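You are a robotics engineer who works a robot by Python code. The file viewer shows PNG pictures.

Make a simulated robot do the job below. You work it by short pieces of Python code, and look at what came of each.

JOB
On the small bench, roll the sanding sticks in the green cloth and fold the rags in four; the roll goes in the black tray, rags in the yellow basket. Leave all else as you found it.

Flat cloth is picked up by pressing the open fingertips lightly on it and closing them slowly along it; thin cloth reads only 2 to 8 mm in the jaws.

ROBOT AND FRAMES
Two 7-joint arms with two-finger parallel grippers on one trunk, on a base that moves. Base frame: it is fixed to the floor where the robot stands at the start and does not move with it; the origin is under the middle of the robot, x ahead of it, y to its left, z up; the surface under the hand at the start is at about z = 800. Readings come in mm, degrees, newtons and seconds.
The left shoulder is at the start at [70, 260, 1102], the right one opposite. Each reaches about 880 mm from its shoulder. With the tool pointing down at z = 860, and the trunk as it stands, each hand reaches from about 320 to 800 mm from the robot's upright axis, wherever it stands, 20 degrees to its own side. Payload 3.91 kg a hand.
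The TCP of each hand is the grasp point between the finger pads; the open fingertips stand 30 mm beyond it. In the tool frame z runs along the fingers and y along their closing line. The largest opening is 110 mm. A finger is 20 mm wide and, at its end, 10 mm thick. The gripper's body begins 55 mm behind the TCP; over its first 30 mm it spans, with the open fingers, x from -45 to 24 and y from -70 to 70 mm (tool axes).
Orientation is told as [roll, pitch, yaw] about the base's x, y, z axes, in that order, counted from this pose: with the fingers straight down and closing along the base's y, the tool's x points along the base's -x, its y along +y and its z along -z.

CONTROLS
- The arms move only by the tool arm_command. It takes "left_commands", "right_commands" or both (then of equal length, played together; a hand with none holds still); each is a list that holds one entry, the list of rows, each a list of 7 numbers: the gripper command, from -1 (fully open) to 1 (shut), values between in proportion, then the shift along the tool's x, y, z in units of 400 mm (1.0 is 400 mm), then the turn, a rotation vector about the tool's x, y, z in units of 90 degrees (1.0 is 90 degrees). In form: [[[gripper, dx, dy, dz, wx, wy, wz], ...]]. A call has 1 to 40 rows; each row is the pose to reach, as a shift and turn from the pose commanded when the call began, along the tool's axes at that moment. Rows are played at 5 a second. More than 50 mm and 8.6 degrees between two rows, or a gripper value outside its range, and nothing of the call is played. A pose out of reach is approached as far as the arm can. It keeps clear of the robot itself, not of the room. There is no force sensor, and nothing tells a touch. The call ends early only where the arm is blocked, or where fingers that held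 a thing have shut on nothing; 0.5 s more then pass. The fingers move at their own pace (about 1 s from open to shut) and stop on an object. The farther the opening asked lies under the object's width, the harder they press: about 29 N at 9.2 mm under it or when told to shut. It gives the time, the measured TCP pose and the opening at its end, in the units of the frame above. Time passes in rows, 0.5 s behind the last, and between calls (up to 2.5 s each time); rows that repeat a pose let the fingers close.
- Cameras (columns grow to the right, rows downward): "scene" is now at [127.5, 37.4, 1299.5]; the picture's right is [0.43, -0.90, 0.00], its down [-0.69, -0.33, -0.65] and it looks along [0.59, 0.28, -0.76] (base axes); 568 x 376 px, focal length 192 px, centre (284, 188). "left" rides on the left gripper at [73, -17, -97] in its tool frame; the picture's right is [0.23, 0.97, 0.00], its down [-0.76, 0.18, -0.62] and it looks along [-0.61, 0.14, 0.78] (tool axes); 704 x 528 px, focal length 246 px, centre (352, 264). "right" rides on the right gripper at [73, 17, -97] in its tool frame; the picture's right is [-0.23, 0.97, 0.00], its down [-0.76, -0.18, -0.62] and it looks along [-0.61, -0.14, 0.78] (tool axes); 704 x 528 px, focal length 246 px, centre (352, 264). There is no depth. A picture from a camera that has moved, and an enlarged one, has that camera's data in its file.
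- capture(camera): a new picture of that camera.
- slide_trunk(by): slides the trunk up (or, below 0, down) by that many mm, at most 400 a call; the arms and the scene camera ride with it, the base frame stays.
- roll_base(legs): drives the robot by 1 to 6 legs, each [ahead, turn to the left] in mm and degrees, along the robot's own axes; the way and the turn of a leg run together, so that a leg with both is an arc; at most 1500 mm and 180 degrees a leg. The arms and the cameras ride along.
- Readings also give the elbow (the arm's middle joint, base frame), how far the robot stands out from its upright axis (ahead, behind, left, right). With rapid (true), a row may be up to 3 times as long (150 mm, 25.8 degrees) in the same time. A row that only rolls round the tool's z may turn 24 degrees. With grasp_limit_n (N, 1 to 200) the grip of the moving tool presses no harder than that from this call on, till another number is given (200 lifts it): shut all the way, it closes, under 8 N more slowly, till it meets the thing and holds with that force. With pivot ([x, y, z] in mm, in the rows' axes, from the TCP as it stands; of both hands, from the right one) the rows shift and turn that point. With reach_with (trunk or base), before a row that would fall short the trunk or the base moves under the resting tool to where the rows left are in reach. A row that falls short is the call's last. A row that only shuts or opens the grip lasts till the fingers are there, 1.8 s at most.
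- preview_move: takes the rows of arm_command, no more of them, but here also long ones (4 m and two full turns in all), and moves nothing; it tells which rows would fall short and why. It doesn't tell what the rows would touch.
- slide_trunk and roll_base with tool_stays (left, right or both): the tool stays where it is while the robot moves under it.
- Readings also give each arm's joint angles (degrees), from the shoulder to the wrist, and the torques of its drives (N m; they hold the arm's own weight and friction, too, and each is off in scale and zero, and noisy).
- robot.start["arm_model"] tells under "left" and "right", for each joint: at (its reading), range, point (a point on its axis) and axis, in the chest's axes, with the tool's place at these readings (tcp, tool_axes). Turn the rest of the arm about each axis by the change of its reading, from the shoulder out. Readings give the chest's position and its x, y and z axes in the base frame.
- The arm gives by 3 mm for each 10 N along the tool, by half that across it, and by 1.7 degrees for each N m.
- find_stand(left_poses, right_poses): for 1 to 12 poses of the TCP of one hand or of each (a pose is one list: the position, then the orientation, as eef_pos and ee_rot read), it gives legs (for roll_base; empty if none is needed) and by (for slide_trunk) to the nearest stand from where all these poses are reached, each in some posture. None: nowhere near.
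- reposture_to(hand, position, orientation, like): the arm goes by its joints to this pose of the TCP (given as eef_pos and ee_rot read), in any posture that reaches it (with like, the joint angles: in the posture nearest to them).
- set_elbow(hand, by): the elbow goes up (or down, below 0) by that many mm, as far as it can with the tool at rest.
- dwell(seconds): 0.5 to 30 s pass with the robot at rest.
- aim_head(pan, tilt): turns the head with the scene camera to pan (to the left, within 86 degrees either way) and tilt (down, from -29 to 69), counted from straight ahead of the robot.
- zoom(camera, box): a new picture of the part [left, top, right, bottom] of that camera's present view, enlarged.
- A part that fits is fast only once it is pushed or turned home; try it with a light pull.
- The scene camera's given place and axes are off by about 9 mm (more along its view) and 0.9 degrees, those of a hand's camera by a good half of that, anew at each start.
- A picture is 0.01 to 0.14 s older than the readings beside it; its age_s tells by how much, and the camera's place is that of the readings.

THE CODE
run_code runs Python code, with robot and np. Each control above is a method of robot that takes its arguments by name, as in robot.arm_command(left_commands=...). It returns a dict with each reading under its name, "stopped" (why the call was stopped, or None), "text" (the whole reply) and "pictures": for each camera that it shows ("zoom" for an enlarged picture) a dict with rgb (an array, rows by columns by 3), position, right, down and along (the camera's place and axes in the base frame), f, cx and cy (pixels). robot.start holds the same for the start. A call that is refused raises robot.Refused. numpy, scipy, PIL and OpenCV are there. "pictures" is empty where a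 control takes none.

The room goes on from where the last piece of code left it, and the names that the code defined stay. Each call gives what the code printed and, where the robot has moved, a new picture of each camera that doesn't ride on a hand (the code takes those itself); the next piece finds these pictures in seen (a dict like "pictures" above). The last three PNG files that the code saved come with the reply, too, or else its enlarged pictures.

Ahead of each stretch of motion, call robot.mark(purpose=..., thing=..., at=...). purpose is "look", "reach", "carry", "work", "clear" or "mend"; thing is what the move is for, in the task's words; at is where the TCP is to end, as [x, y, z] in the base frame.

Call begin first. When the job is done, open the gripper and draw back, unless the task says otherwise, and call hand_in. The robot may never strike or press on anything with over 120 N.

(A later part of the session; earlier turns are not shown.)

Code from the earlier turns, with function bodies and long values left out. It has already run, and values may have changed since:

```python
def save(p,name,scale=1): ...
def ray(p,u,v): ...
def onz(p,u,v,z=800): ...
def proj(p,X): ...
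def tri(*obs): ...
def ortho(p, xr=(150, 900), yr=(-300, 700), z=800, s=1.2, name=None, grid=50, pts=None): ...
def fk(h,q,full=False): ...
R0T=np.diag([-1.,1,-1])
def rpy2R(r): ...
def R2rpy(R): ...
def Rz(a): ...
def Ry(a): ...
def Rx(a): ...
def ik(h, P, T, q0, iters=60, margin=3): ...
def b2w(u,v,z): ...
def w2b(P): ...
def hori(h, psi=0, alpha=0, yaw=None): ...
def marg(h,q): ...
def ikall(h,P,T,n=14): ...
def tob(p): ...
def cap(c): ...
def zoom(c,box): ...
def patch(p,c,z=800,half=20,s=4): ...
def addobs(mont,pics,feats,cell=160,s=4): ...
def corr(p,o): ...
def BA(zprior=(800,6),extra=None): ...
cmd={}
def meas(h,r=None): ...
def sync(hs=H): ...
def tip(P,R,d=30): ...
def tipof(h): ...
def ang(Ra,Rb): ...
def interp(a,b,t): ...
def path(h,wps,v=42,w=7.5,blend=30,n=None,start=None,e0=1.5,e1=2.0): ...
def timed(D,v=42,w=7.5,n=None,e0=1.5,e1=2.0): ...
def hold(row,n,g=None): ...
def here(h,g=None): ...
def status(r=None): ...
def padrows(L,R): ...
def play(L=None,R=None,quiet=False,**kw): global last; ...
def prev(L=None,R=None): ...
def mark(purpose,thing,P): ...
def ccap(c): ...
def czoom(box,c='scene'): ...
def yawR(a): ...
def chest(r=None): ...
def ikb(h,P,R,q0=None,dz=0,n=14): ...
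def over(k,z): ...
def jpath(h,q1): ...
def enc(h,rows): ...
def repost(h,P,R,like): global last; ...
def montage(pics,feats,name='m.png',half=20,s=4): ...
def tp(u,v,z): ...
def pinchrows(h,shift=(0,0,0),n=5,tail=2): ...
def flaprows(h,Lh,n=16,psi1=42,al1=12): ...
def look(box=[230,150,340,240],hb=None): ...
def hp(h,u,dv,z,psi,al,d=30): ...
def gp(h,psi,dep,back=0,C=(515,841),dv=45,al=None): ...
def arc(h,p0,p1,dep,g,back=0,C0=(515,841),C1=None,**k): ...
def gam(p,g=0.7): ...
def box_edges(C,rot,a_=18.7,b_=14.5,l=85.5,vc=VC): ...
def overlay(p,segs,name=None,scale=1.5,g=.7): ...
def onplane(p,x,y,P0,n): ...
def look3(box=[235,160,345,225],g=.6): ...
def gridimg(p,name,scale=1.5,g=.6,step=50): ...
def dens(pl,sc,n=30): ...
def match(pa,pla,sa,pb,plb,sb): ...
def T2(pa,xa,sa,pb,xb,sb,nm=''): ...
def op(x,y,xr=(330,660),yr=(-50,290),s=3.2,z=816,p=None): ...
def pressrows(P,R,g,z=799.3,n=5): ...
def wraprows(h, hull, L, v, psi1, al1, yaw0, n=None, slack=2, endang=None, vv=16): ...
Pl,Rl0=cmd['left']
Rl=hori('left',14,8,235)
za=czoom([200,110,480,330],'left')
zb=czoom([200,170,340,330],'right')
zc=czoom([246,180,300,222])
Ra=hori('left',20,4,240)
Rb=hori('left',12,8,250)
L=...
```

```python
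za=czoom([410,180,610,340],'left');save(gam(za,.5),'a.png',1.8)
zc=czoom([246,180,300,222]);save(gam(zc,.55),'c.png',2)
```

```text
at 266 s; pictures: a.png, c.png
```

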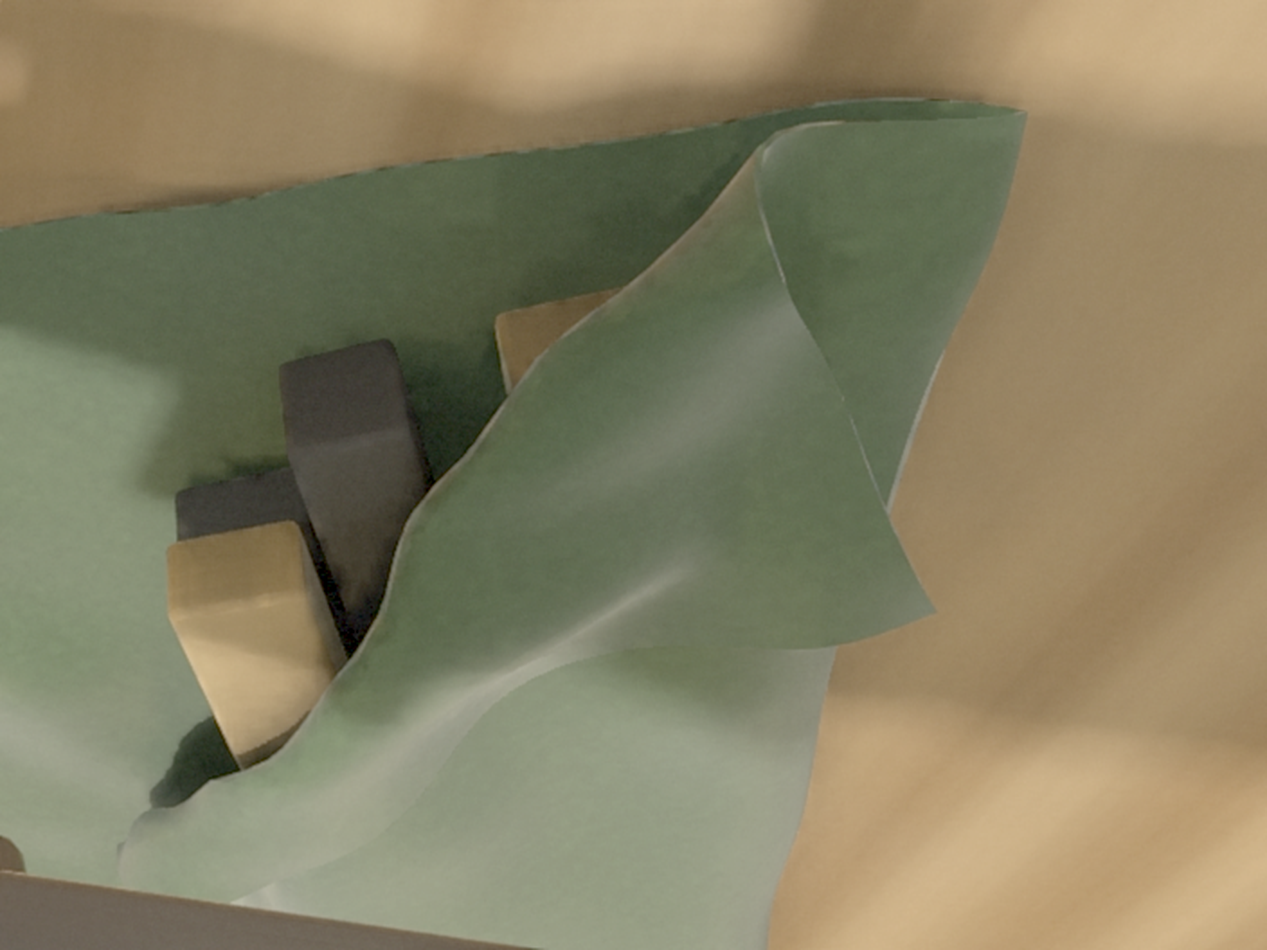

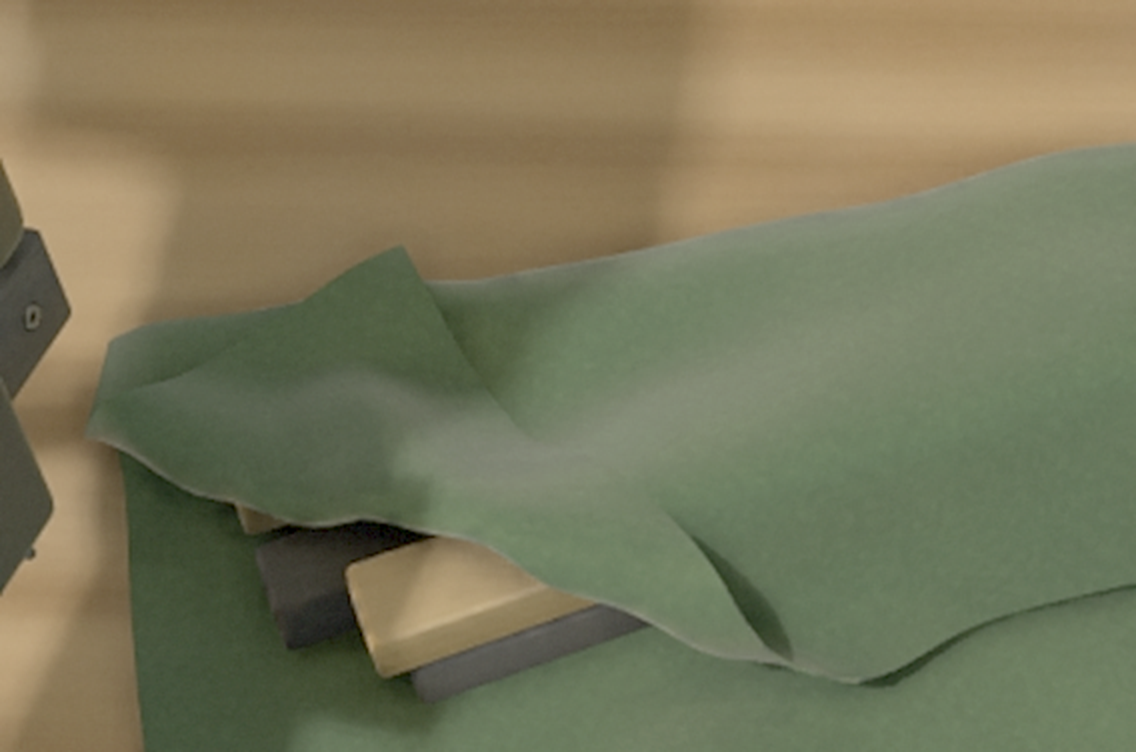

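```python
T2(za,(935,611),1.8,zc,(402,246),2,'Lcorner')
T2(za,(1026,112),1.8,zc,(109,342),2,'Lbase')
T2(za,(760,158),1.8,zc,(88,432),2,'loop')
T2(za,(497,317),1.8,zc,(247,532),2,'red bottom near')
T2(za,(281,368),1.8,zc,(290,647),2,'L1 bottom near')
print('side edge')
match(za,[(765,210),(785,285),(820,350),(850,415),(885,500),(915,570)],1.8,zc,[(88,432),(110,405),(135,388),(190,372),(240,340),(303,300),(355,268),(402,246)],2)
print('far edge')
match(za,[(890,630),(830,646),(740,648),(640,648),(560,668),(490,705),(440,770)],1.8,zc,[(402,246),(430,290),(460,350),(495,400),(540,440),(600,462),(660,505),(710,560),(745,620),(790,660)],2)
print('fold')
match(za,[(700,220),(620,290),(540,360),(470,450),(405,530),(370,630),(300,730)],1.8,zc,[(88,432),(140,460),(190,490),(250,505),(310,525),(370,518),(440,535),(490,548),(550,588),(640,617),(710,655)],2)
for q in [(990,250),(940,360),(895,500),(835,650),(810,790),(770,930)]: print([onz(za,q[0]/1.8,q[1]/1.8,z).round(1).tolist() for z in (810,818)])
```

```text
Lcorner [542.  211.5 825.4] 0.8
Lbase [530.5 271.1 807. ] 1.0
loop [504.4 270.5 815.1] 0.4
red bottom near [488.6 239.3 804.5] 0.4
L1 bottom near [464.4 228.6 803.9] 0.3
side edge
(np.float64(765.0), np.float64(210.0)) [505.3 267.  819.8] 0.0 (103, 414)
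(np.float64(785.0), np.float64(285.0)) [508.3 260.7 824.3] 0.0 (133, 389)
(np.float64(820.0), np.float64(350.0)) [517.8 247.9 819.6] 0.0 (208, 360)
(np.float64(850.0), np.float64(415.0)) [523.9 239.3 820.8] 0.1 (255, 331)
(np.float64(885.0), np.float64(500.0)) [531.1 228.2 823.3] 0.1 (313, 294)
(np.float64(915.0), np.float64(570.0)) [538.9 216.9 823.9] 0.0 (374, 259)
far edge
(np.float64(890.0), np.float64(630.0)) [537.8 209.9 827.9] 0.1 (407, 253)
(np.float64(830.0), np.float64(646.0)) [532.3 206.7 828.6] 0.0 (421, 275)
(np.float64(740.0), np.float64(648.0)) [524.5 202.  826.1] 0.1 (443, 316)
(np.float64(640.0), np.float64(648.0)) [515.3 196.1 822.4] 0.1 (472, 367)
(np.float64(560.0), np.float64(668.0)) [507.  189.9 822.1] 0.0 (501, 405)
(np.float64(490.0), np.float64(705.0)) [499.3 183.  824.4] 0.0 (534, 435)
(np.float64(440.0), np.float64(770.0)) [492.1 179.3 834. ] 0.0 (548, 443)
fold
(np.float64(700.0), np.float64(220.0)) [499.3 266.2 820.6] 0.0 (102, 439)
(np.float64(620.0), np.float64(290.0)) [493.9 257.7 822. ] 0.0 (142, 461)
(np.float64(540.0), np.float64(360.0)) [487.6 249.5 824.8] 0.1 (178, 483)
(np.float64(469.99999999999994), np.float64(450.0)) [481.5 240.5 830.8] 0.0 (218, 497)
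(np.float64(405.0), np.float64(530.0)) [487.1 197.6 804.2] 0.0 (462, 541)
(np.float64(370.0), np.float64(630.0)) [467.7 239.8 858.3] 0.0 (192, 490)
(np.float64(300.0), np.float64(730.0)) [466.4 210.2 851. ] 0.0 (362, 519)
[[534.4, 255.1, 810.0], [529.0, 261.1, 818.0]]
[[536.6, 238.9, 810.0], [531.1, 245.7, 818.0]]
[[541.8, 215.0, 810.0], [536.0, 223.0, 818.0]]
[[547.2, 183.6, 810.0], [541.1, 193.3, 818.0]]
[[557.6, 148.1, 810.0], [551.0, 159.5, 818.0]]
[[568.4, 103.1, 810.0], [561.2, 116.9, 818.0]]
at 266 s; pictures: none, as the robot has not moved
```

```python
print([onz(zc,440/2,281/2,z).round(1).tolist() for z in (810,815,820)])
Ra=hori('left',0,0,168)
L=path('left',[(tip((455,255,885),hori('left',6,4,215)),hori('left',6,4,215),30),(tip((529.5,214.6,860),Ra),Ra,42),(tip((529.5,214.6,819.8),Ra),Ra,42)],v=26,w=8,blend=25,e1=3)
L+=[(L[-1][0],Ra,42*(1-k/5)) for k in range(1,6)]
L+=hold(L[-1],1,0)
prev(L,None)
mark('reach','green cloth',L[-1][0])
play(L,None)
za=czoom([230,160,480,340],'left');save(gam(za,.5),'a.png',1.5)
zc=czoom([246,172,300,216]);save(gam(zc,.55),'c.png',2)
```

```text
[[542.7, 205.3, 810.0], [539.6, 204.6, 815.0], [536.4, 204.0, 820.0]]
20 rows: every row is in reach
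NOTE ["left joints allow a turn about the tool's z of: [170.0, -190.0]"]
left tip [529.2 214.6 819.7] dev [-0.4 -0.  -0.1] 0.1 gap 0.0 q [93, 9, -114, 99, -66, 0, -14] elb [ 493.  426. 1212.]
right tip [409.5 -10.4 879.5] dev [-0.5 -0.5 -0.5] 0.2 gap 0.0 q [95, 31, -106, 138, -66, -11, 96] elb [ 467. -293. 1223.]
t 276.0 stopped None chest z 1202.1
at 276 s; pictures: scene, a.png, c.png
```

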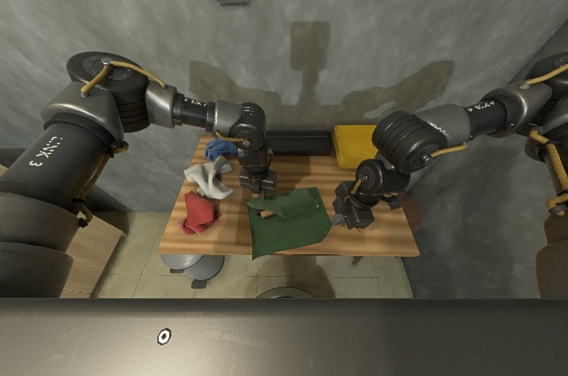

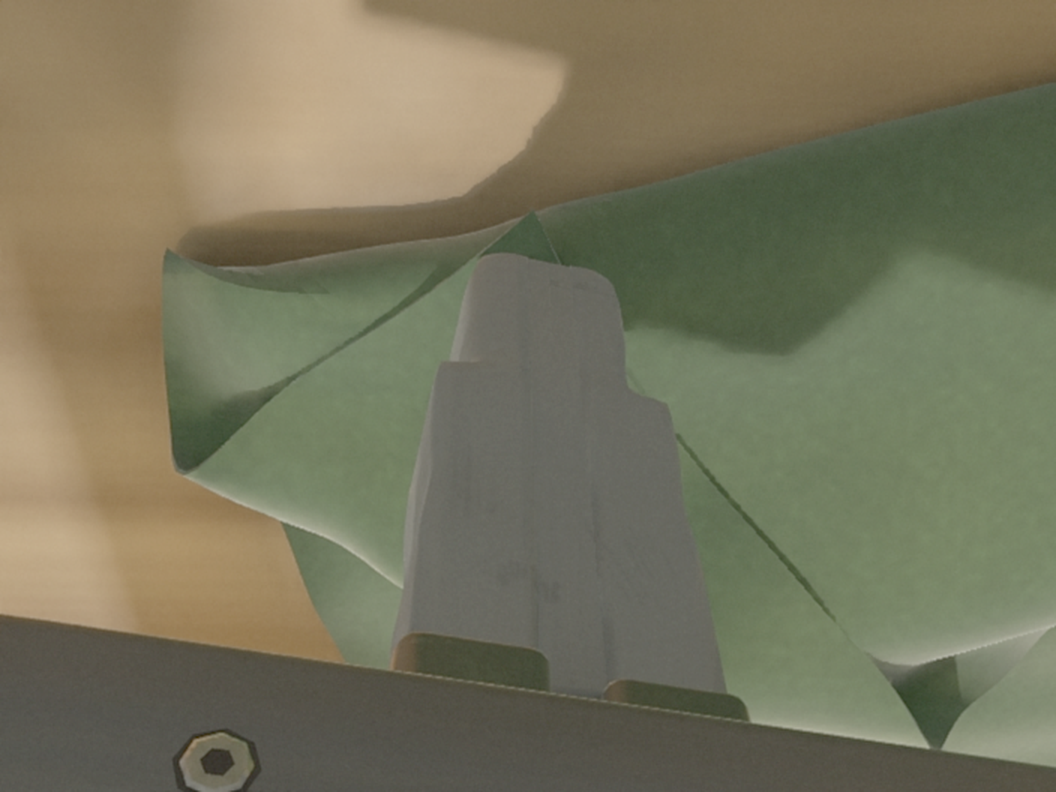

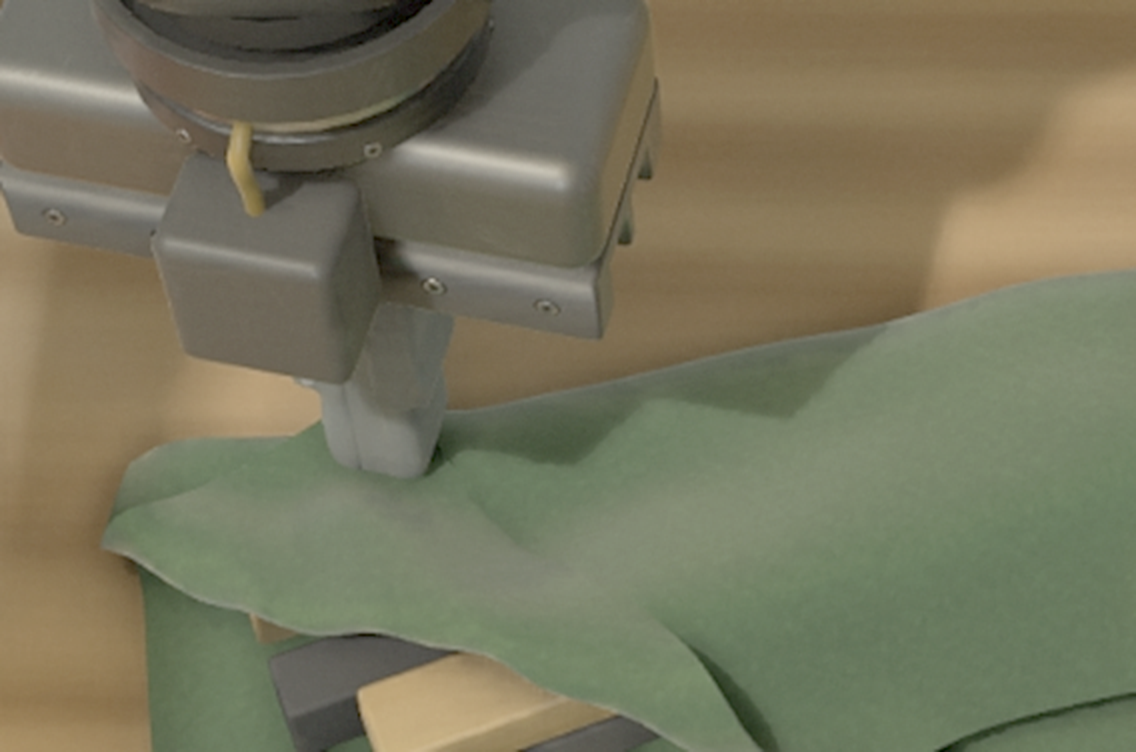

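```python
Rs=Rz(34)@Ry(45)@Rz(90)@R0T
dn=np.array([.707*np.cos(np.radians(34)),.707*np.sin(np.radians(34)),-.707])
Pl,Rl0=cmd['left']
Rm=interp((Pl,Rl0),(Pl,Rs),.3)[1]
L=path('left',[(tip((531,216,842),Rm),Rm,24),(tip(np.array([556,244,826])-12*dn,Rs),Rs,24)],v=22,w=7.5,blend=15)
prev(L,None)
mark('reach','green cloth',L[-1][0])
play(L,None)
za=czoom([200,110,520,350],'left');save(gam(za,.5),'a.png',1.6)
zc=czoom([246,172,300,216]);save(gam(zc,.55),'c.png',2)
```

```text
11 rows: every row is in reach
NOTE ["left joints allow a turn about the tool's z of: [110.0, -280.0]"]
left tip [548.9 239.8 834.6] dev [-0.3  0.7  0.2] 0.5 gap 24.0 q [90, 10, -129, 61, -54, 63, -89] elb [ 492.  434. 1183.]
right tip [409.4 -10.2 879.6] dev [-0.6 -0.3 -0.4] 0.1 gap 0.0 q [95, 31, -106, 138, -66, -11, 96] elb [ 467. -293. 1223.]
t 278.6 stopped None chest z 1202.1
at 279 s; pictures: scene, a.png, c.png
```

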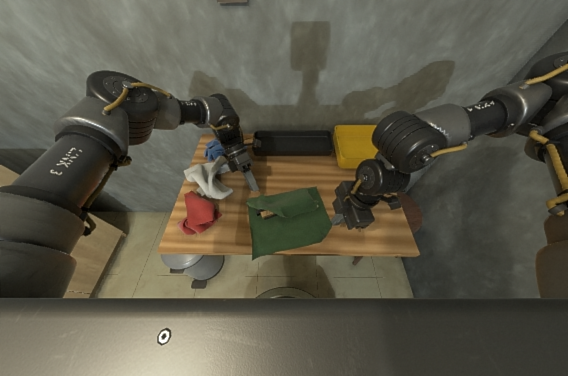

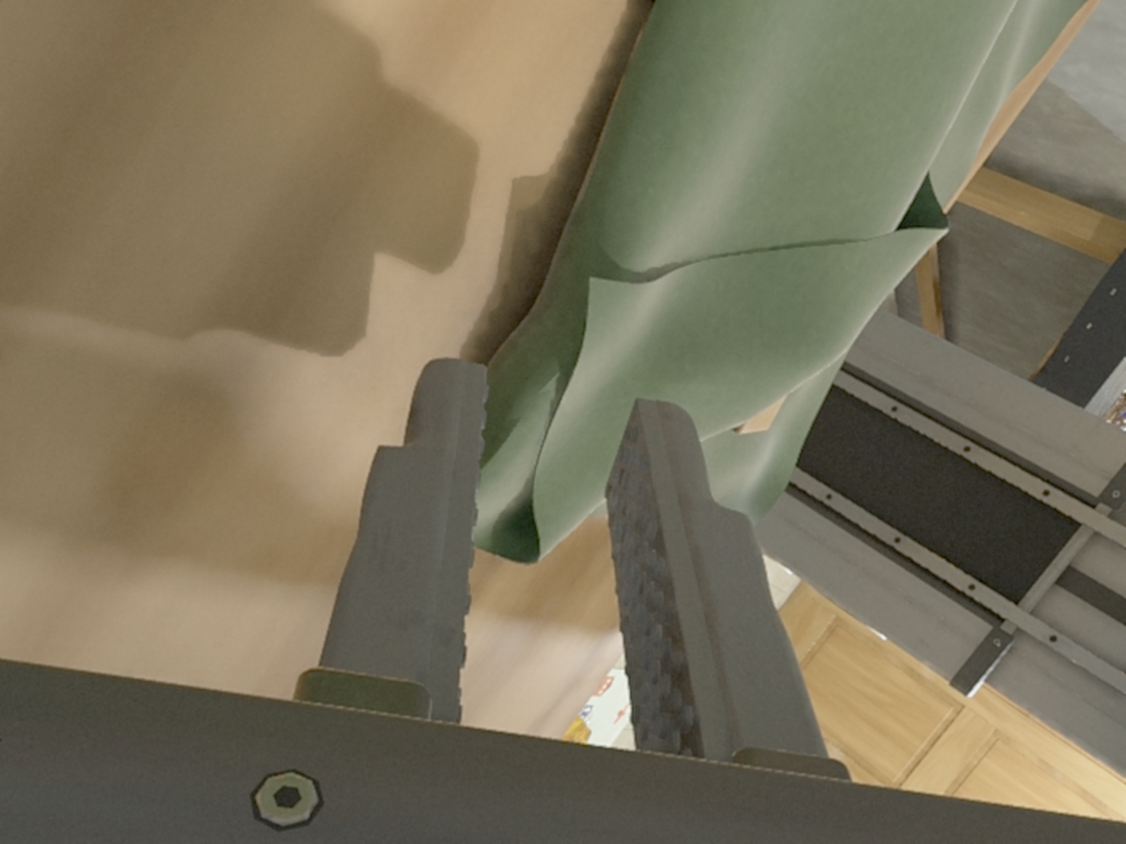

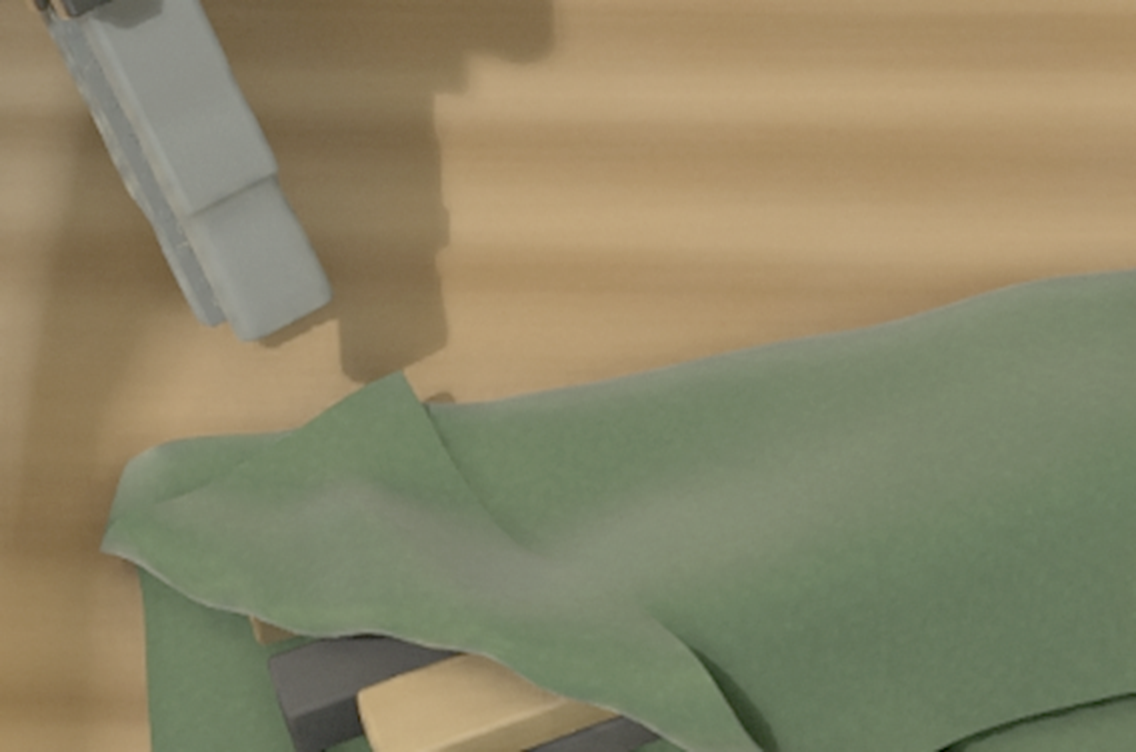

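```python
T2(za,(590,278),1.6,zc,(402,370),2,'Lcorner')
print('side edge')
match(za,[(587,315),(578,360),(560,405),(541,455),(533,500)],1.6,zc,[(103,545),(125,520),(155,500),(200,487),(245,460),(298,428),(350,395),(402,370)],2)
print('far edge')
match(za,[(615,281),(645,281),(680,266),(740,253)],1.6,zc,[(402,370),(425,410),(455,470),(495,520),(540,560),(600,585),(660,620)],2)
for q in [(492,362),(530,312),(545,285),(590,175),(620,85)]: print([onz(za,q[0]/1.6,q[1]/1.6,z).round(1).tolist() for z in (803,810)])
for q in [(200,438),(290,432),(440,404)]: print([onz(zc,q[0]/2,q[1]/2,z).round(1).tolist() for z in (808,815)])
```

```text
Lcorner [543.  213.7 821.9] 0.1
side edge
(np.float64(587.0), np.float64(315.0)) [538.7 219.1 823.2] 0.1 (373, 384)
(np.float64(578.0), np.float64(360.0)) [533.2 226.5 823.7] 0.0 (334, 405)
(np.float64(560.0), np.float64(405.0)) [527.  235.4 822.4] 0.0 (289, 433)
(np.float64(541.0), np.float64(455.0)) [519.7 246.1 821.1] 0.1 (234, 466)
(np.float64(533.0), np.float64(500.0)) [513.  255.5 822. ] 0.1 (184, 492)
far edge
(np.float64(615.0), np.float64(281.0)) [538.1 211.1 823.6] 0.0 (411, 386)
(np.float64(645.0), np.float64(281.0)) [530.  206.8 824. ] 0.0 (429, 418)
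(np.float64(680.0), np.float64(266.0)) [515.4 197.5 820. ] 0.1 (471, 490)
(np.float64(740.0), np.float64(253.0)) [501.  185.5 822.3] 0.0 (525, 547)
[[527.7, 236.2, 803.0], [537.2, 236.3, 810.0]]
[[526.5, 223.1, 803.0], [536.0, 224.0, 810.0]]
[[527.4, 216.9, 803.0], [536.9, 218.2, 810.0]]
[[535.4, 195.4, 803.0], [544.4, 198.1, 810.0]]
[[542.9, 180.7, 803.0], [551.4, 184.3, 810.0]]
[[534.5, 256.7, 808.0], [530.2, 255.2, 815.0]]
[[536.2, 238.0, 808.0], [531.9, 236.6, 815.0]]
[[543.6, 206.9, 808.0], [539.2, 206.0, 815.0]]
at 279 s; pictures: none, as the robot has not moved
```

```python
def lp(p,g): return tip(np.array(p,float)-g/2*dn,Rs)
L=path('left',[(lp((543,235,817.5),24),Rs,24),(lp((524,221.5,817.5),24),Rs,24)],v=11,w=7.5,blend=5,e0=1,e1=1.5)
L+=[(lp((524-1.6*k/3,221.5-1.1*k/3,817.5+5*k/3),24*(1-k/3)),Rs,24*(1-k/3)) for k in range(1,4)]
L+=hold(L[-1],1,0)
mark('reach','green cloth',L[-1][0])
play(L,None)
za=czoom([200,110,520,350],'left');save(gam(za,.5),'a.png',1.6)
zc=czoom([246,172,300,216]);save(gam(zc,.55),'c.png',2)
```

```text
NOTE ["left joints allow a turn about the tool's z of: [110.0, -270.0]"]
left tip [521.6 220.9 822.5] dev [-0.9  0.6  0.1] 0.3 gap 1.8 q [88, 12, -123, 68, -54, 55, -85] elb [ 489.  446. 1172.]
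right tip [409.4 -10.3 879.6] dev [-0.6 -0.4 -0.4] 0.2 gap 0.0 q [95, 31, -106, 138, -66, -11, 96] elb [ 467. -293. 1223.]
t 280.5 stopped None chest z 1202.1
at 281 s; pictures: scene, a.png, c.png
```

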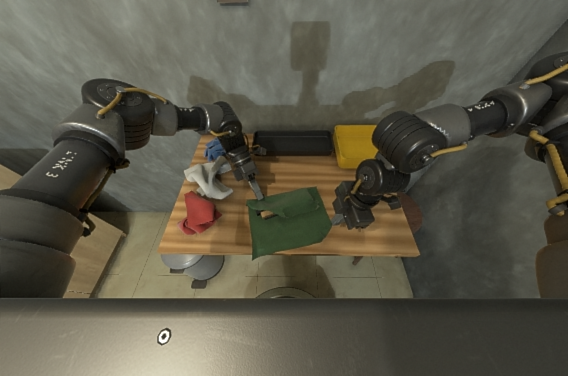

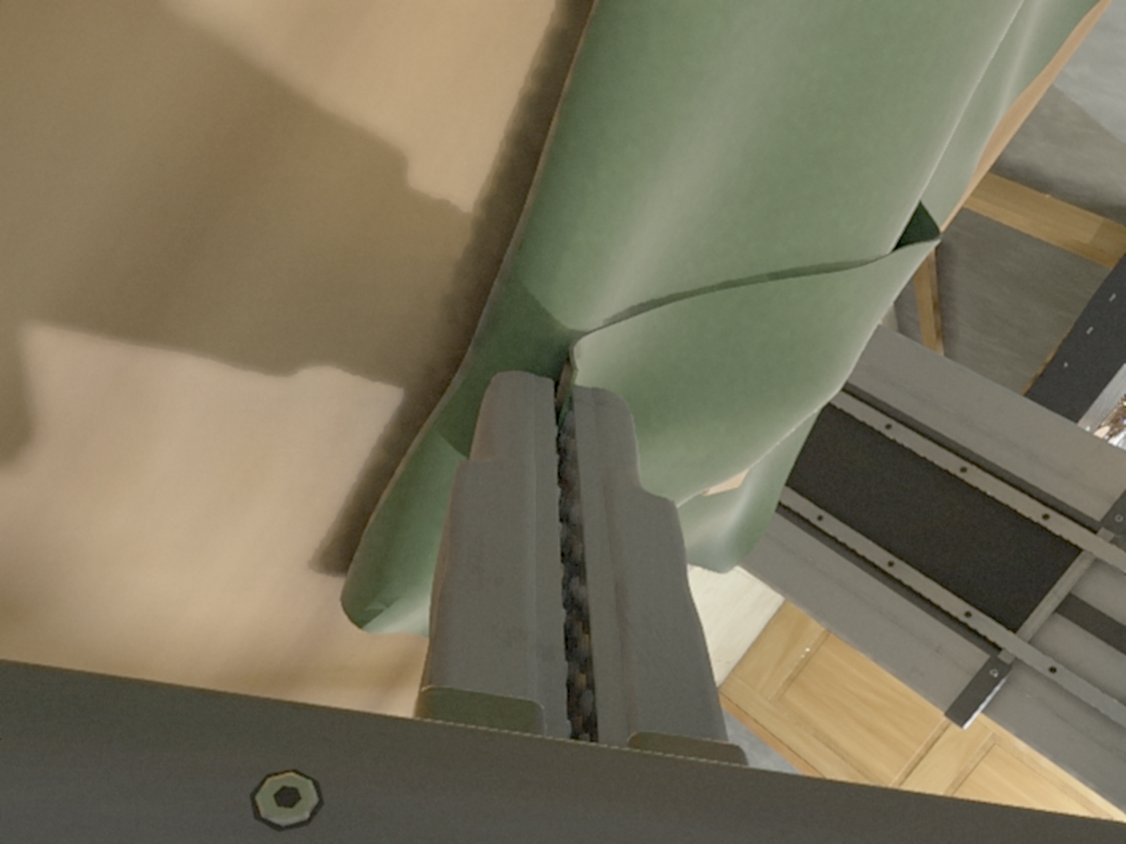

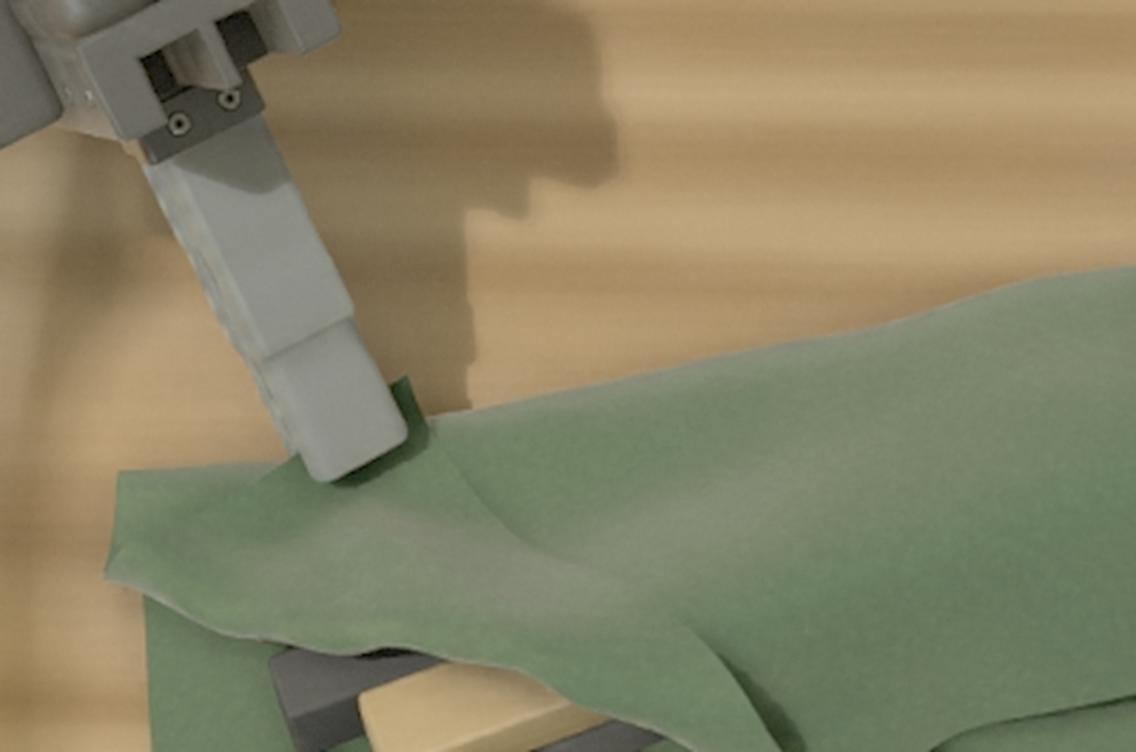

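```python
Re=Rz(22)@Ry(-32)@Rx(-8*np.pi/180*0)@Rz(100)@R0T
Re=Rz(22)@Ry(-32)@Rx(-16)@Rz(100)@R0T
pts=[((516,226,848),.15),((488,238,868),.42),((452,240,860),.72),((428,231,826),1)]
wps=[]
for p,k in pts:
    R_=interp((np.zeros(3),Rs),(np.zeros(3),Re),k)[1];wps.append((tip(p,R_),R_,0))
L=path('left',wps,v=22,w=7.5,blend=15)
prev(L,None)
mark('work','green cloth',L[-1][0])
play(L,None)
V=look3([235,175,345,270])
```

```text
12 rows: left hand would fall short: row 12 (row 12: joint 2, 5 at its end (1 is at the shoulder); short by 5.0 mm and 2.0 degrees; another posture of the arm reaches the last pose; with reach_with the robot looks for a place from which the rows are in reach)
NOTE ['left hand out of reach, approached as far as the arm can: row 12 (row 12: joint 2, 5 at its end (1 is at the shoulder); short by 5.0 mm and 2.0 degrees)', "left joints allow a turn about the tool's z of: [190.0, -150.0]"]
left tip [430.9 232.8 828.5] dev [3.8 2.  3. ] 2.1 gap 1.8 q [97, -23, -143, 141, -83, -51, 20] elb [ 458.  227. 1219.]
right tip [409.9  -9.7 879.5] dev [-0.1  0.2 -0.5] 0.1 gap 0.0 q [95, 31, -106, 138, -66, -11, 96] elb [ 467. -292. 1223.]
t 283.6 stopped None chest z 1202.2
at 284 s; pictures: scene, a.png, b.png, c.png
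```

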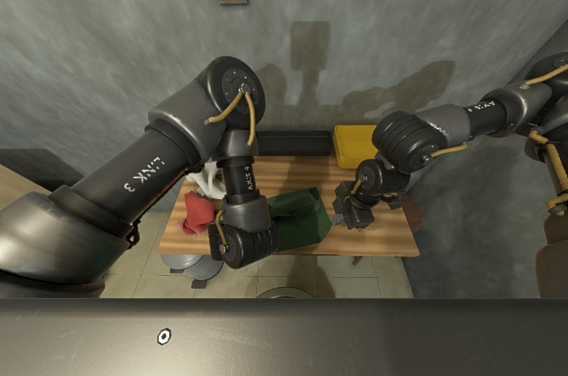

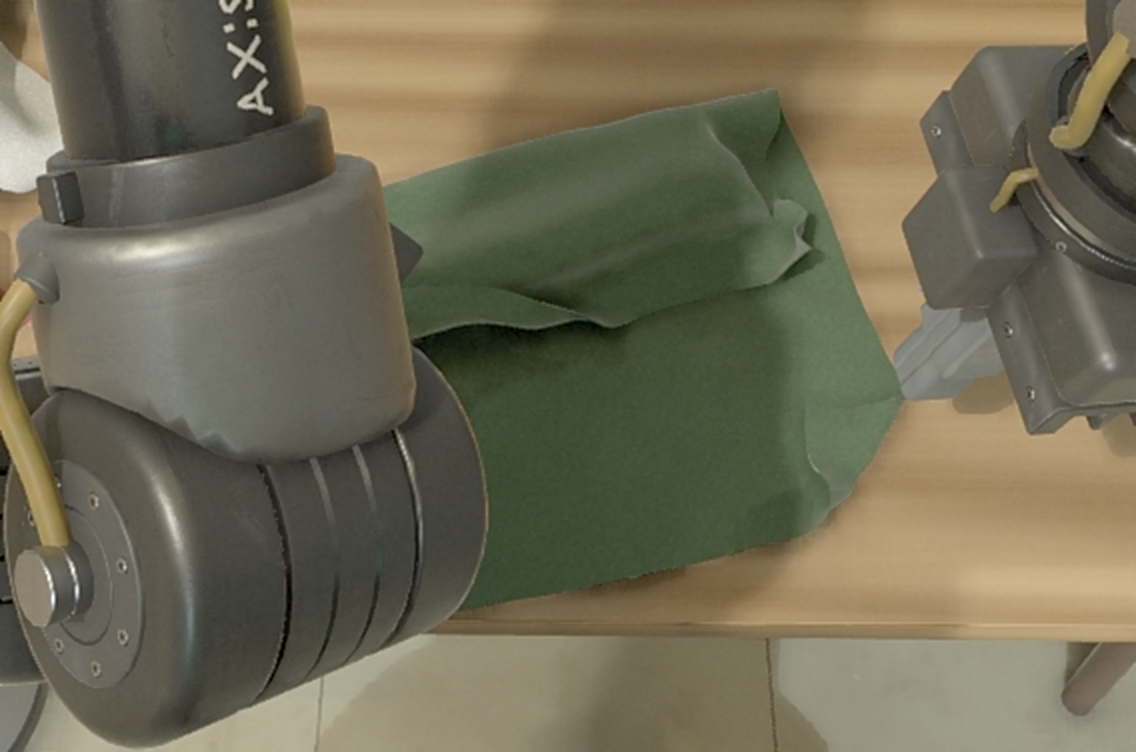

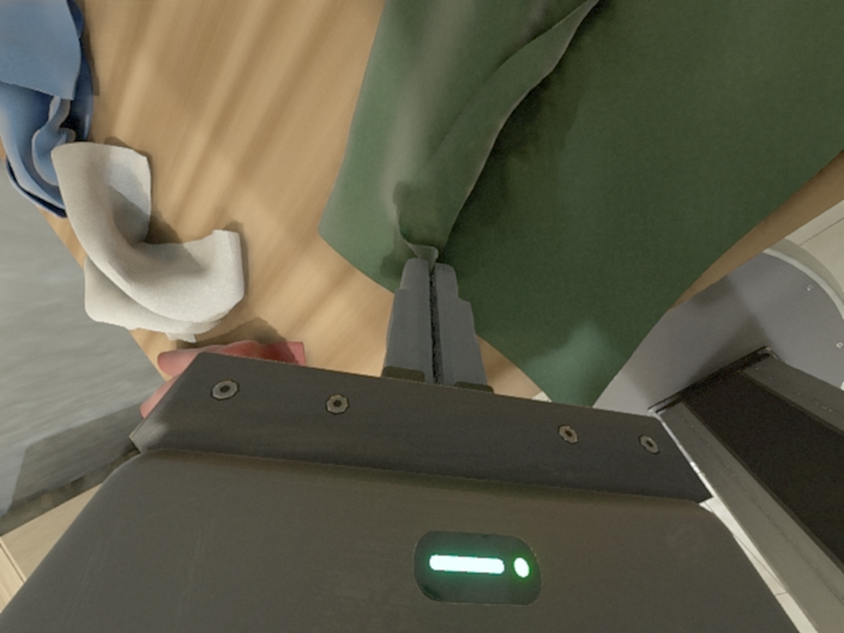

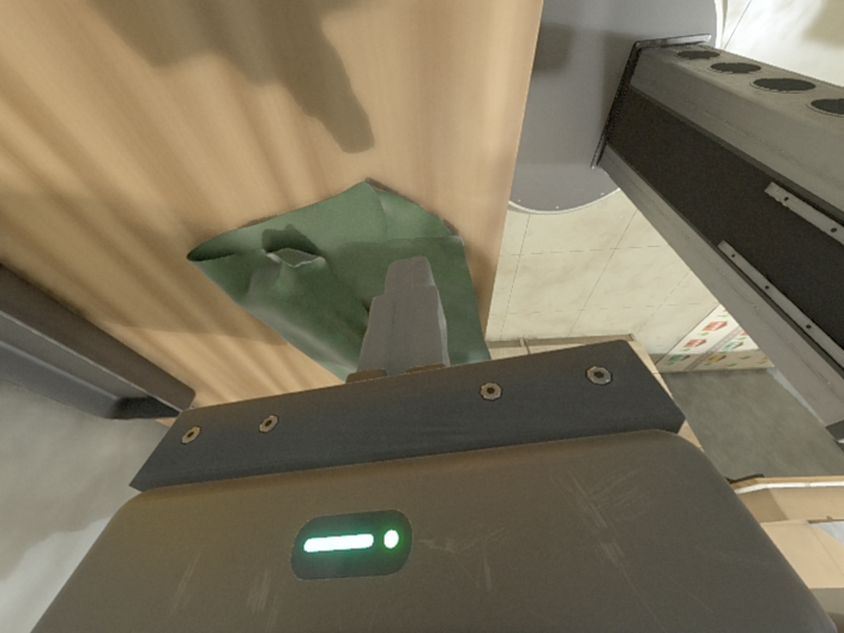

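```python
for q in [(320,232),(340,165),(362,90),(383,0)]: print([onz(V[1],q[0]/1.2,q[1]/1.2,z).round(1).tolist() for z in (805,812)])
for q in [(390,187),(520,143),(650,112),(776,90)]: print([onz(V[0],q[0]/2,q[1]/2,z).round(1).tolist() for z in (808,815)])
match(V[1],[(420,190),(440,145),(480,90),(530,42),(570,15)],1.2,V[0],[(400,288),(440,285),(490,288),(540,302),(590,318),(620,326)],2)
match(V[1],[(455,220),(480,170),(505,115),(555,70),(590,12)],1.2,V[0],[(412,337),(450,327),(490,322),(535,329),(585,320),(620,327)],2)
za=czoom([240,0,520,260],'left');save(gam(za,.5),'a.png',1.6)
```

```text
[[507.2, 275.0, 805.0], [502.8, 271.2, 812.0]]
[[522.4, 234.0, 805.0], [517.3, 231.9, 812.0]]
[[537.1, 195.0, 805.0], [531.4, 194.6, 812.0]]
[[554.7, 157.3, 805.0], [548.2, 158.5, 812.0]]
[[531.0, 197.9, 808.0], [526.8, 197.1, 815.0]]
[[555.5, 139.6, 808.0], [550.9, 139.5, 815.0]]
[[573.5, 79.3, 808.0], [568.7, 79.9, 815.0]]
[[586.7, 19.7, 808.0], [581.7, 21.0, 815.0]]
(np.float64(420.0), np.float64(190.0)) [401.9 179.5 962.9] 13.2 (400, 288)
(np.float64(440.0), np.float64(145.0)) [461.9 184.7 842.9] 0.1 (404, 288)
(np.float64(480.0), np.float64(90.0)) [471.6 158.2 825.8] 0.0 (472, 287)
(np.float64(530.0), np.float64(42.0)) [442.9 153.3 880.1] 0.0 (477, 287)
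(np.float64(570.0), np.float64(15.0)) [460.4 122.5 829.9] 0.0 (557, 307)
(np.float64(455.0), np.float64(220.0)) [424.  186.3 879.6] 19.3 (412, 337)
(np.float64(480.0), np.float64(170.00000000000003)) [445.6 179.8 832. ] 0.2 (416, 336)
(np.float64(505.0), np.float64(115.00000000000001)) [458.8 156.5 817.1] 0.1 (475, 324)
(np.float64(555.0), np.float64(70.0)) [448.4 139.2 836.7] 0.1 (516, 326)
(np.float64(590.0), np.float64(12.0)) [459.4 113.4 819.5] 0.0 (578, 321)
at 284 s; pictures: a.png
```

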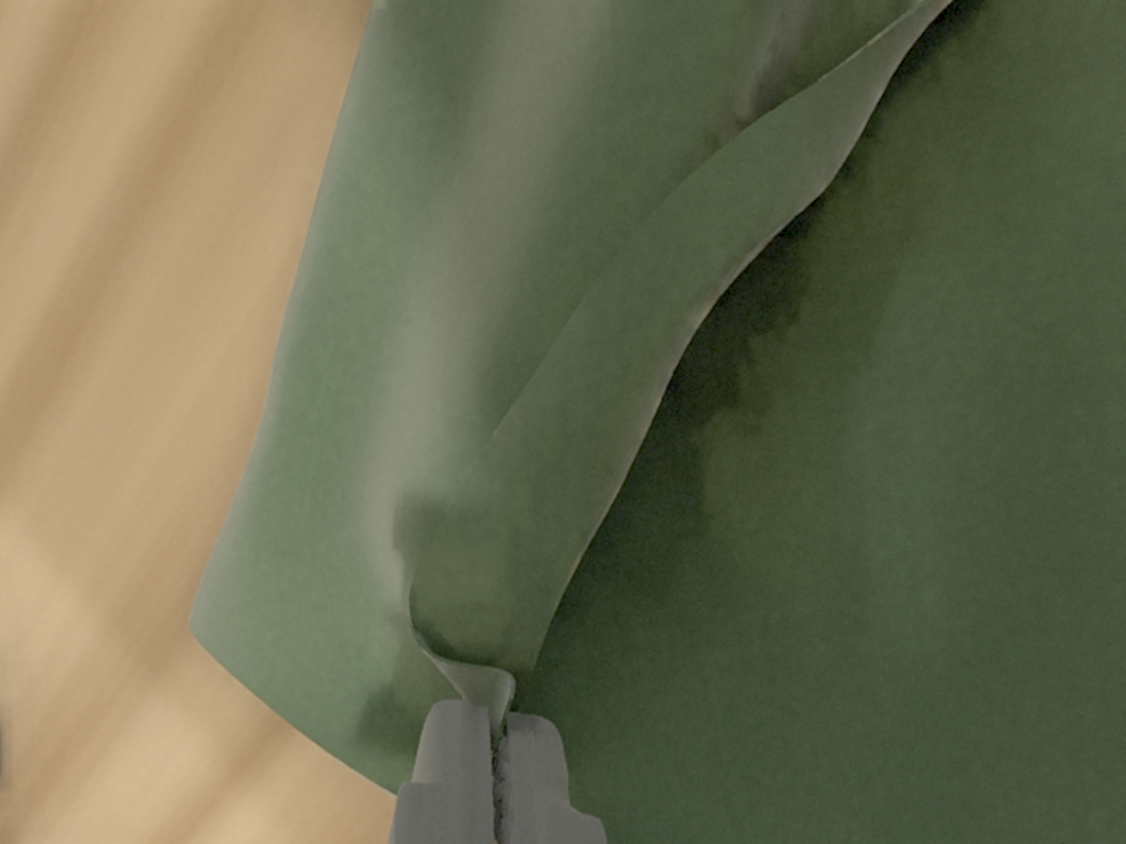

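```python
def ok(L=None,R=None):
    o,n=padrows(L,R);idx=np.unique(np.linspace(0,n-1,min(n,40)).round().astype(int))
    r=robot.preview_move(**{h+'_commands':enc(h,[x[i] for i in idx]) for h,x in o.items()})
    print(n,'rows:',r['text'])
    if 'every row is in reach' not in r['text']: raise RuntimeError('not in reach')
sync(['left'])
R1=Rz(22)@Ry(-14)@Rx(-26)@Rz(115)@R0T
R2=Rz(22)@Ry(0)@Rx(-20)@Rz(170)@R0T
L=path('left',[(tip((421,238,822),R1),R1,0),(tip((415,239,815),R1),R1,0)],v=10,w=6,blend=4)
L+=hold(L[-1],1,20)
L+=path('left',[(tip((398,250,828),R1),R1,20),(tip((385,275,880),R2),R2,40)],v=25,w=7.5,blend=15,start=L[-1])
ok(L,None)
mark('work','green cloth',L[-1][0])
play(L,None)
V=look3([235,175,345,270])
```

```text
19 rows: left hand would fall short: row 11, 12, 13, 14, 15, 16, 17, 18, 19 (row 11: joint 3, 4 at its end (1 is at the shoulder); short by 9.0 mm and 6.0 degrees; the last pose is in reach with the trunk moved by 50.0 mm; with reach_with the robot looks for a place from which the rows are in reach)
Traceback (most recent call last):
  File "code119", line 12, in <module>
    ok(L,None)
    ~~^^^^^^^^
  File "code119", line 5, in ok
    if 'every row is in reach' not in r['text']: raise RuntimeError('not in reach')
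                                                 ^^^^^^^^^^^^^^^^^^^^^^^^^^^^^^^^^^
RuntimeError: not in reach
at 284 s; pictures: scene
```

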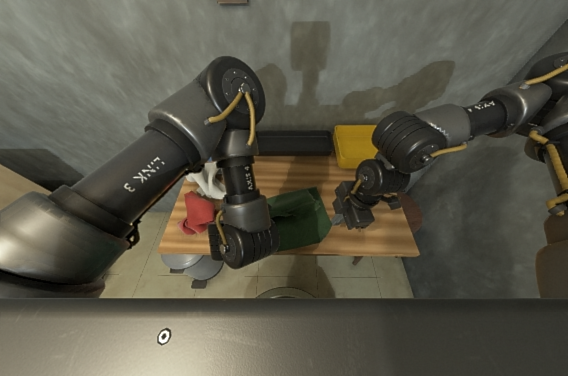

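```python
R1=hori('left',-8,12,132);R1b=hori('left',0,12,135)
R2=hori('left',8,10,185)
L=path('left',[(tip((422,238,823),R1),R1,0),(tip((415,239,815),R1b),R1b,0)],v=10,w=6,blend=4)
L+=hold(L[-1],1,20)
L+=path('left',[(tip((397,250,826),R1b),R1b,20),(tip((385,280,875),R2),R2,40)],v=25,w=7.5,blend=15,start=L[-1])
ok(L,None)
mark('work','green cloth',L[-1][0])
play(L,None)
V=look3([235,175,345,270])
```

```text
20 rows: every row is in reach
NOTE ["left joints allow a turn about the tool's z of: [190.0, -150.0]"]
left tip [384.7 279.7 875.2] dev [-0.3 -0.3  0.1] 0.1 gap 39.7 q [102, 27, -119, 135, -54, -2, 17] elb [ 458.  541. 1264.]
right tip [409.5 -10.4 879.5] dev [-0.5 -0.5 -0.5] 0.2 gap 0.0 q [95, 30, -108, 138, -65, -11, 95] elb [ 467. -291. 1227.]
t 288.5 stopped None chest z 1204.5
at 289 s; pictures: scene, a.png, b.png, c.png
```

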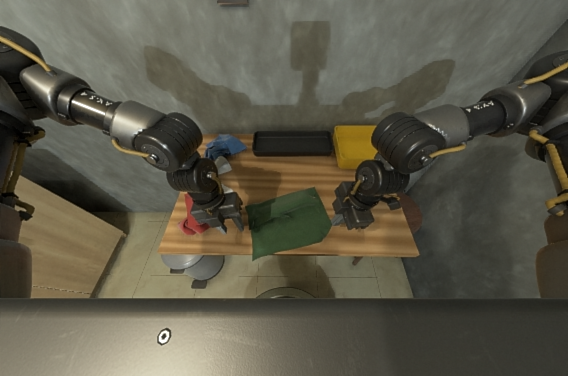

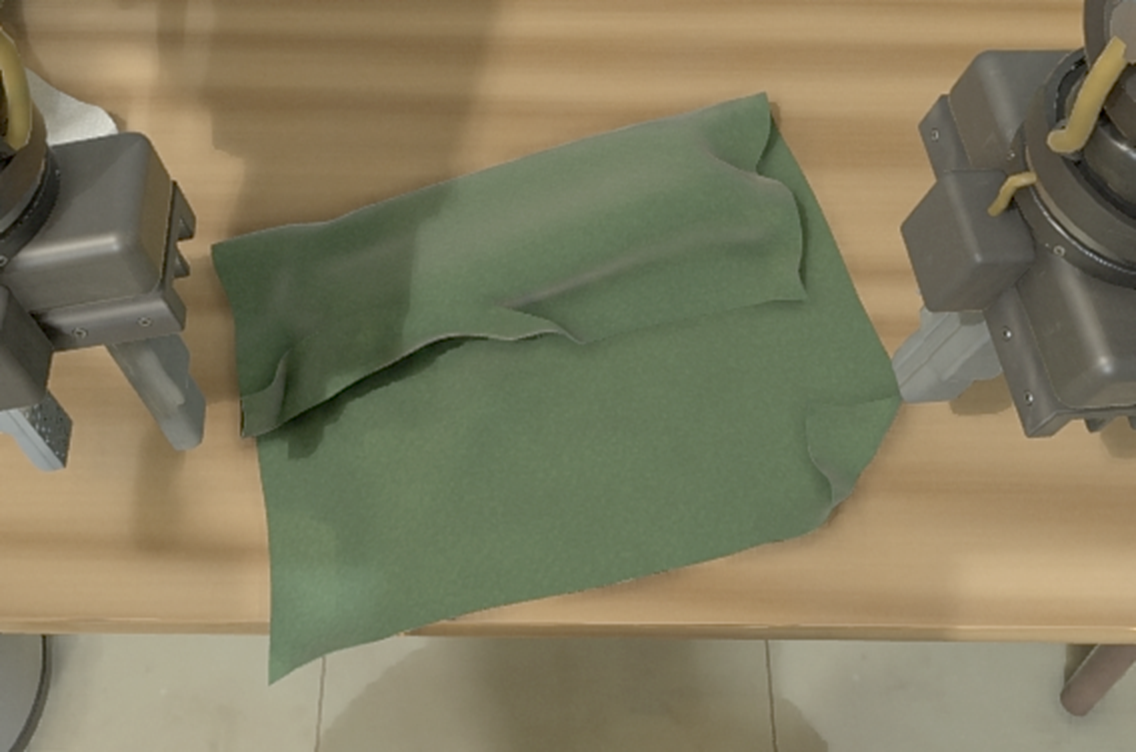

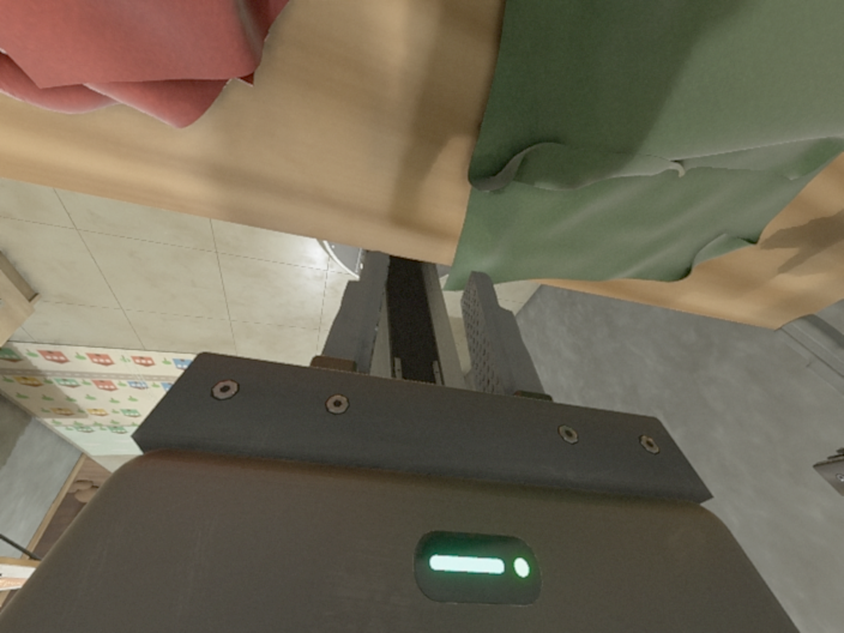

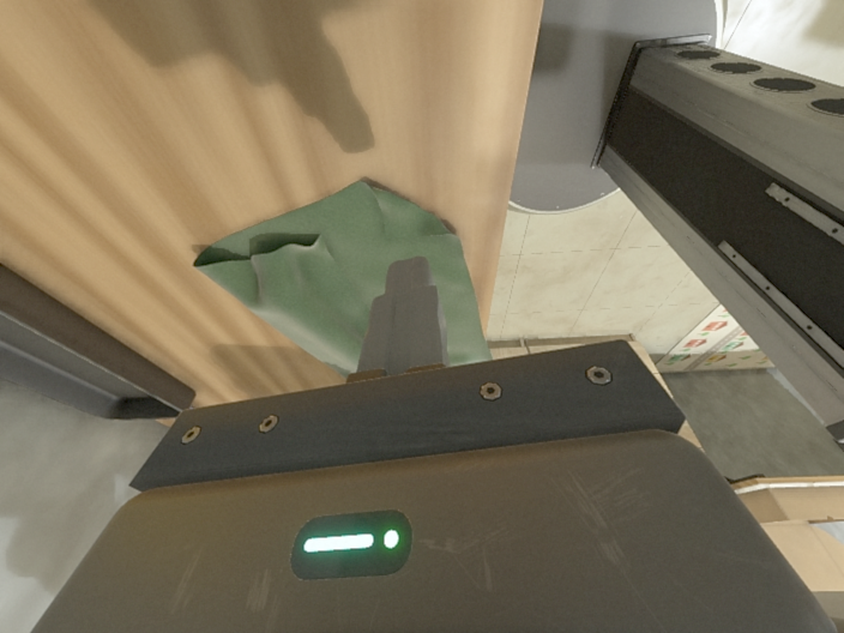

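```python
zc=czoom([240,180,340,266])
ortho(gam(zc,.55),(290,620),(-70,310),802,3,50 and 'a.png') if False else None
ortho(gam(zc,.55),xr=(290,620),yr=(-70,310),z=802,s=3,name='a.png',grid=20)
ortho(gam(V[2],.55),xr=(290,620),yr=(-70,310),z=802,s=2,name='b.png',grid=20)
ortho(gam(V[1],.55),xr=(290,620),yr=(-70,310),z=802,s=2,name='c.png',grid=20)
```

```text
at 289 s; pictures: a.png, b.png, c.png
```

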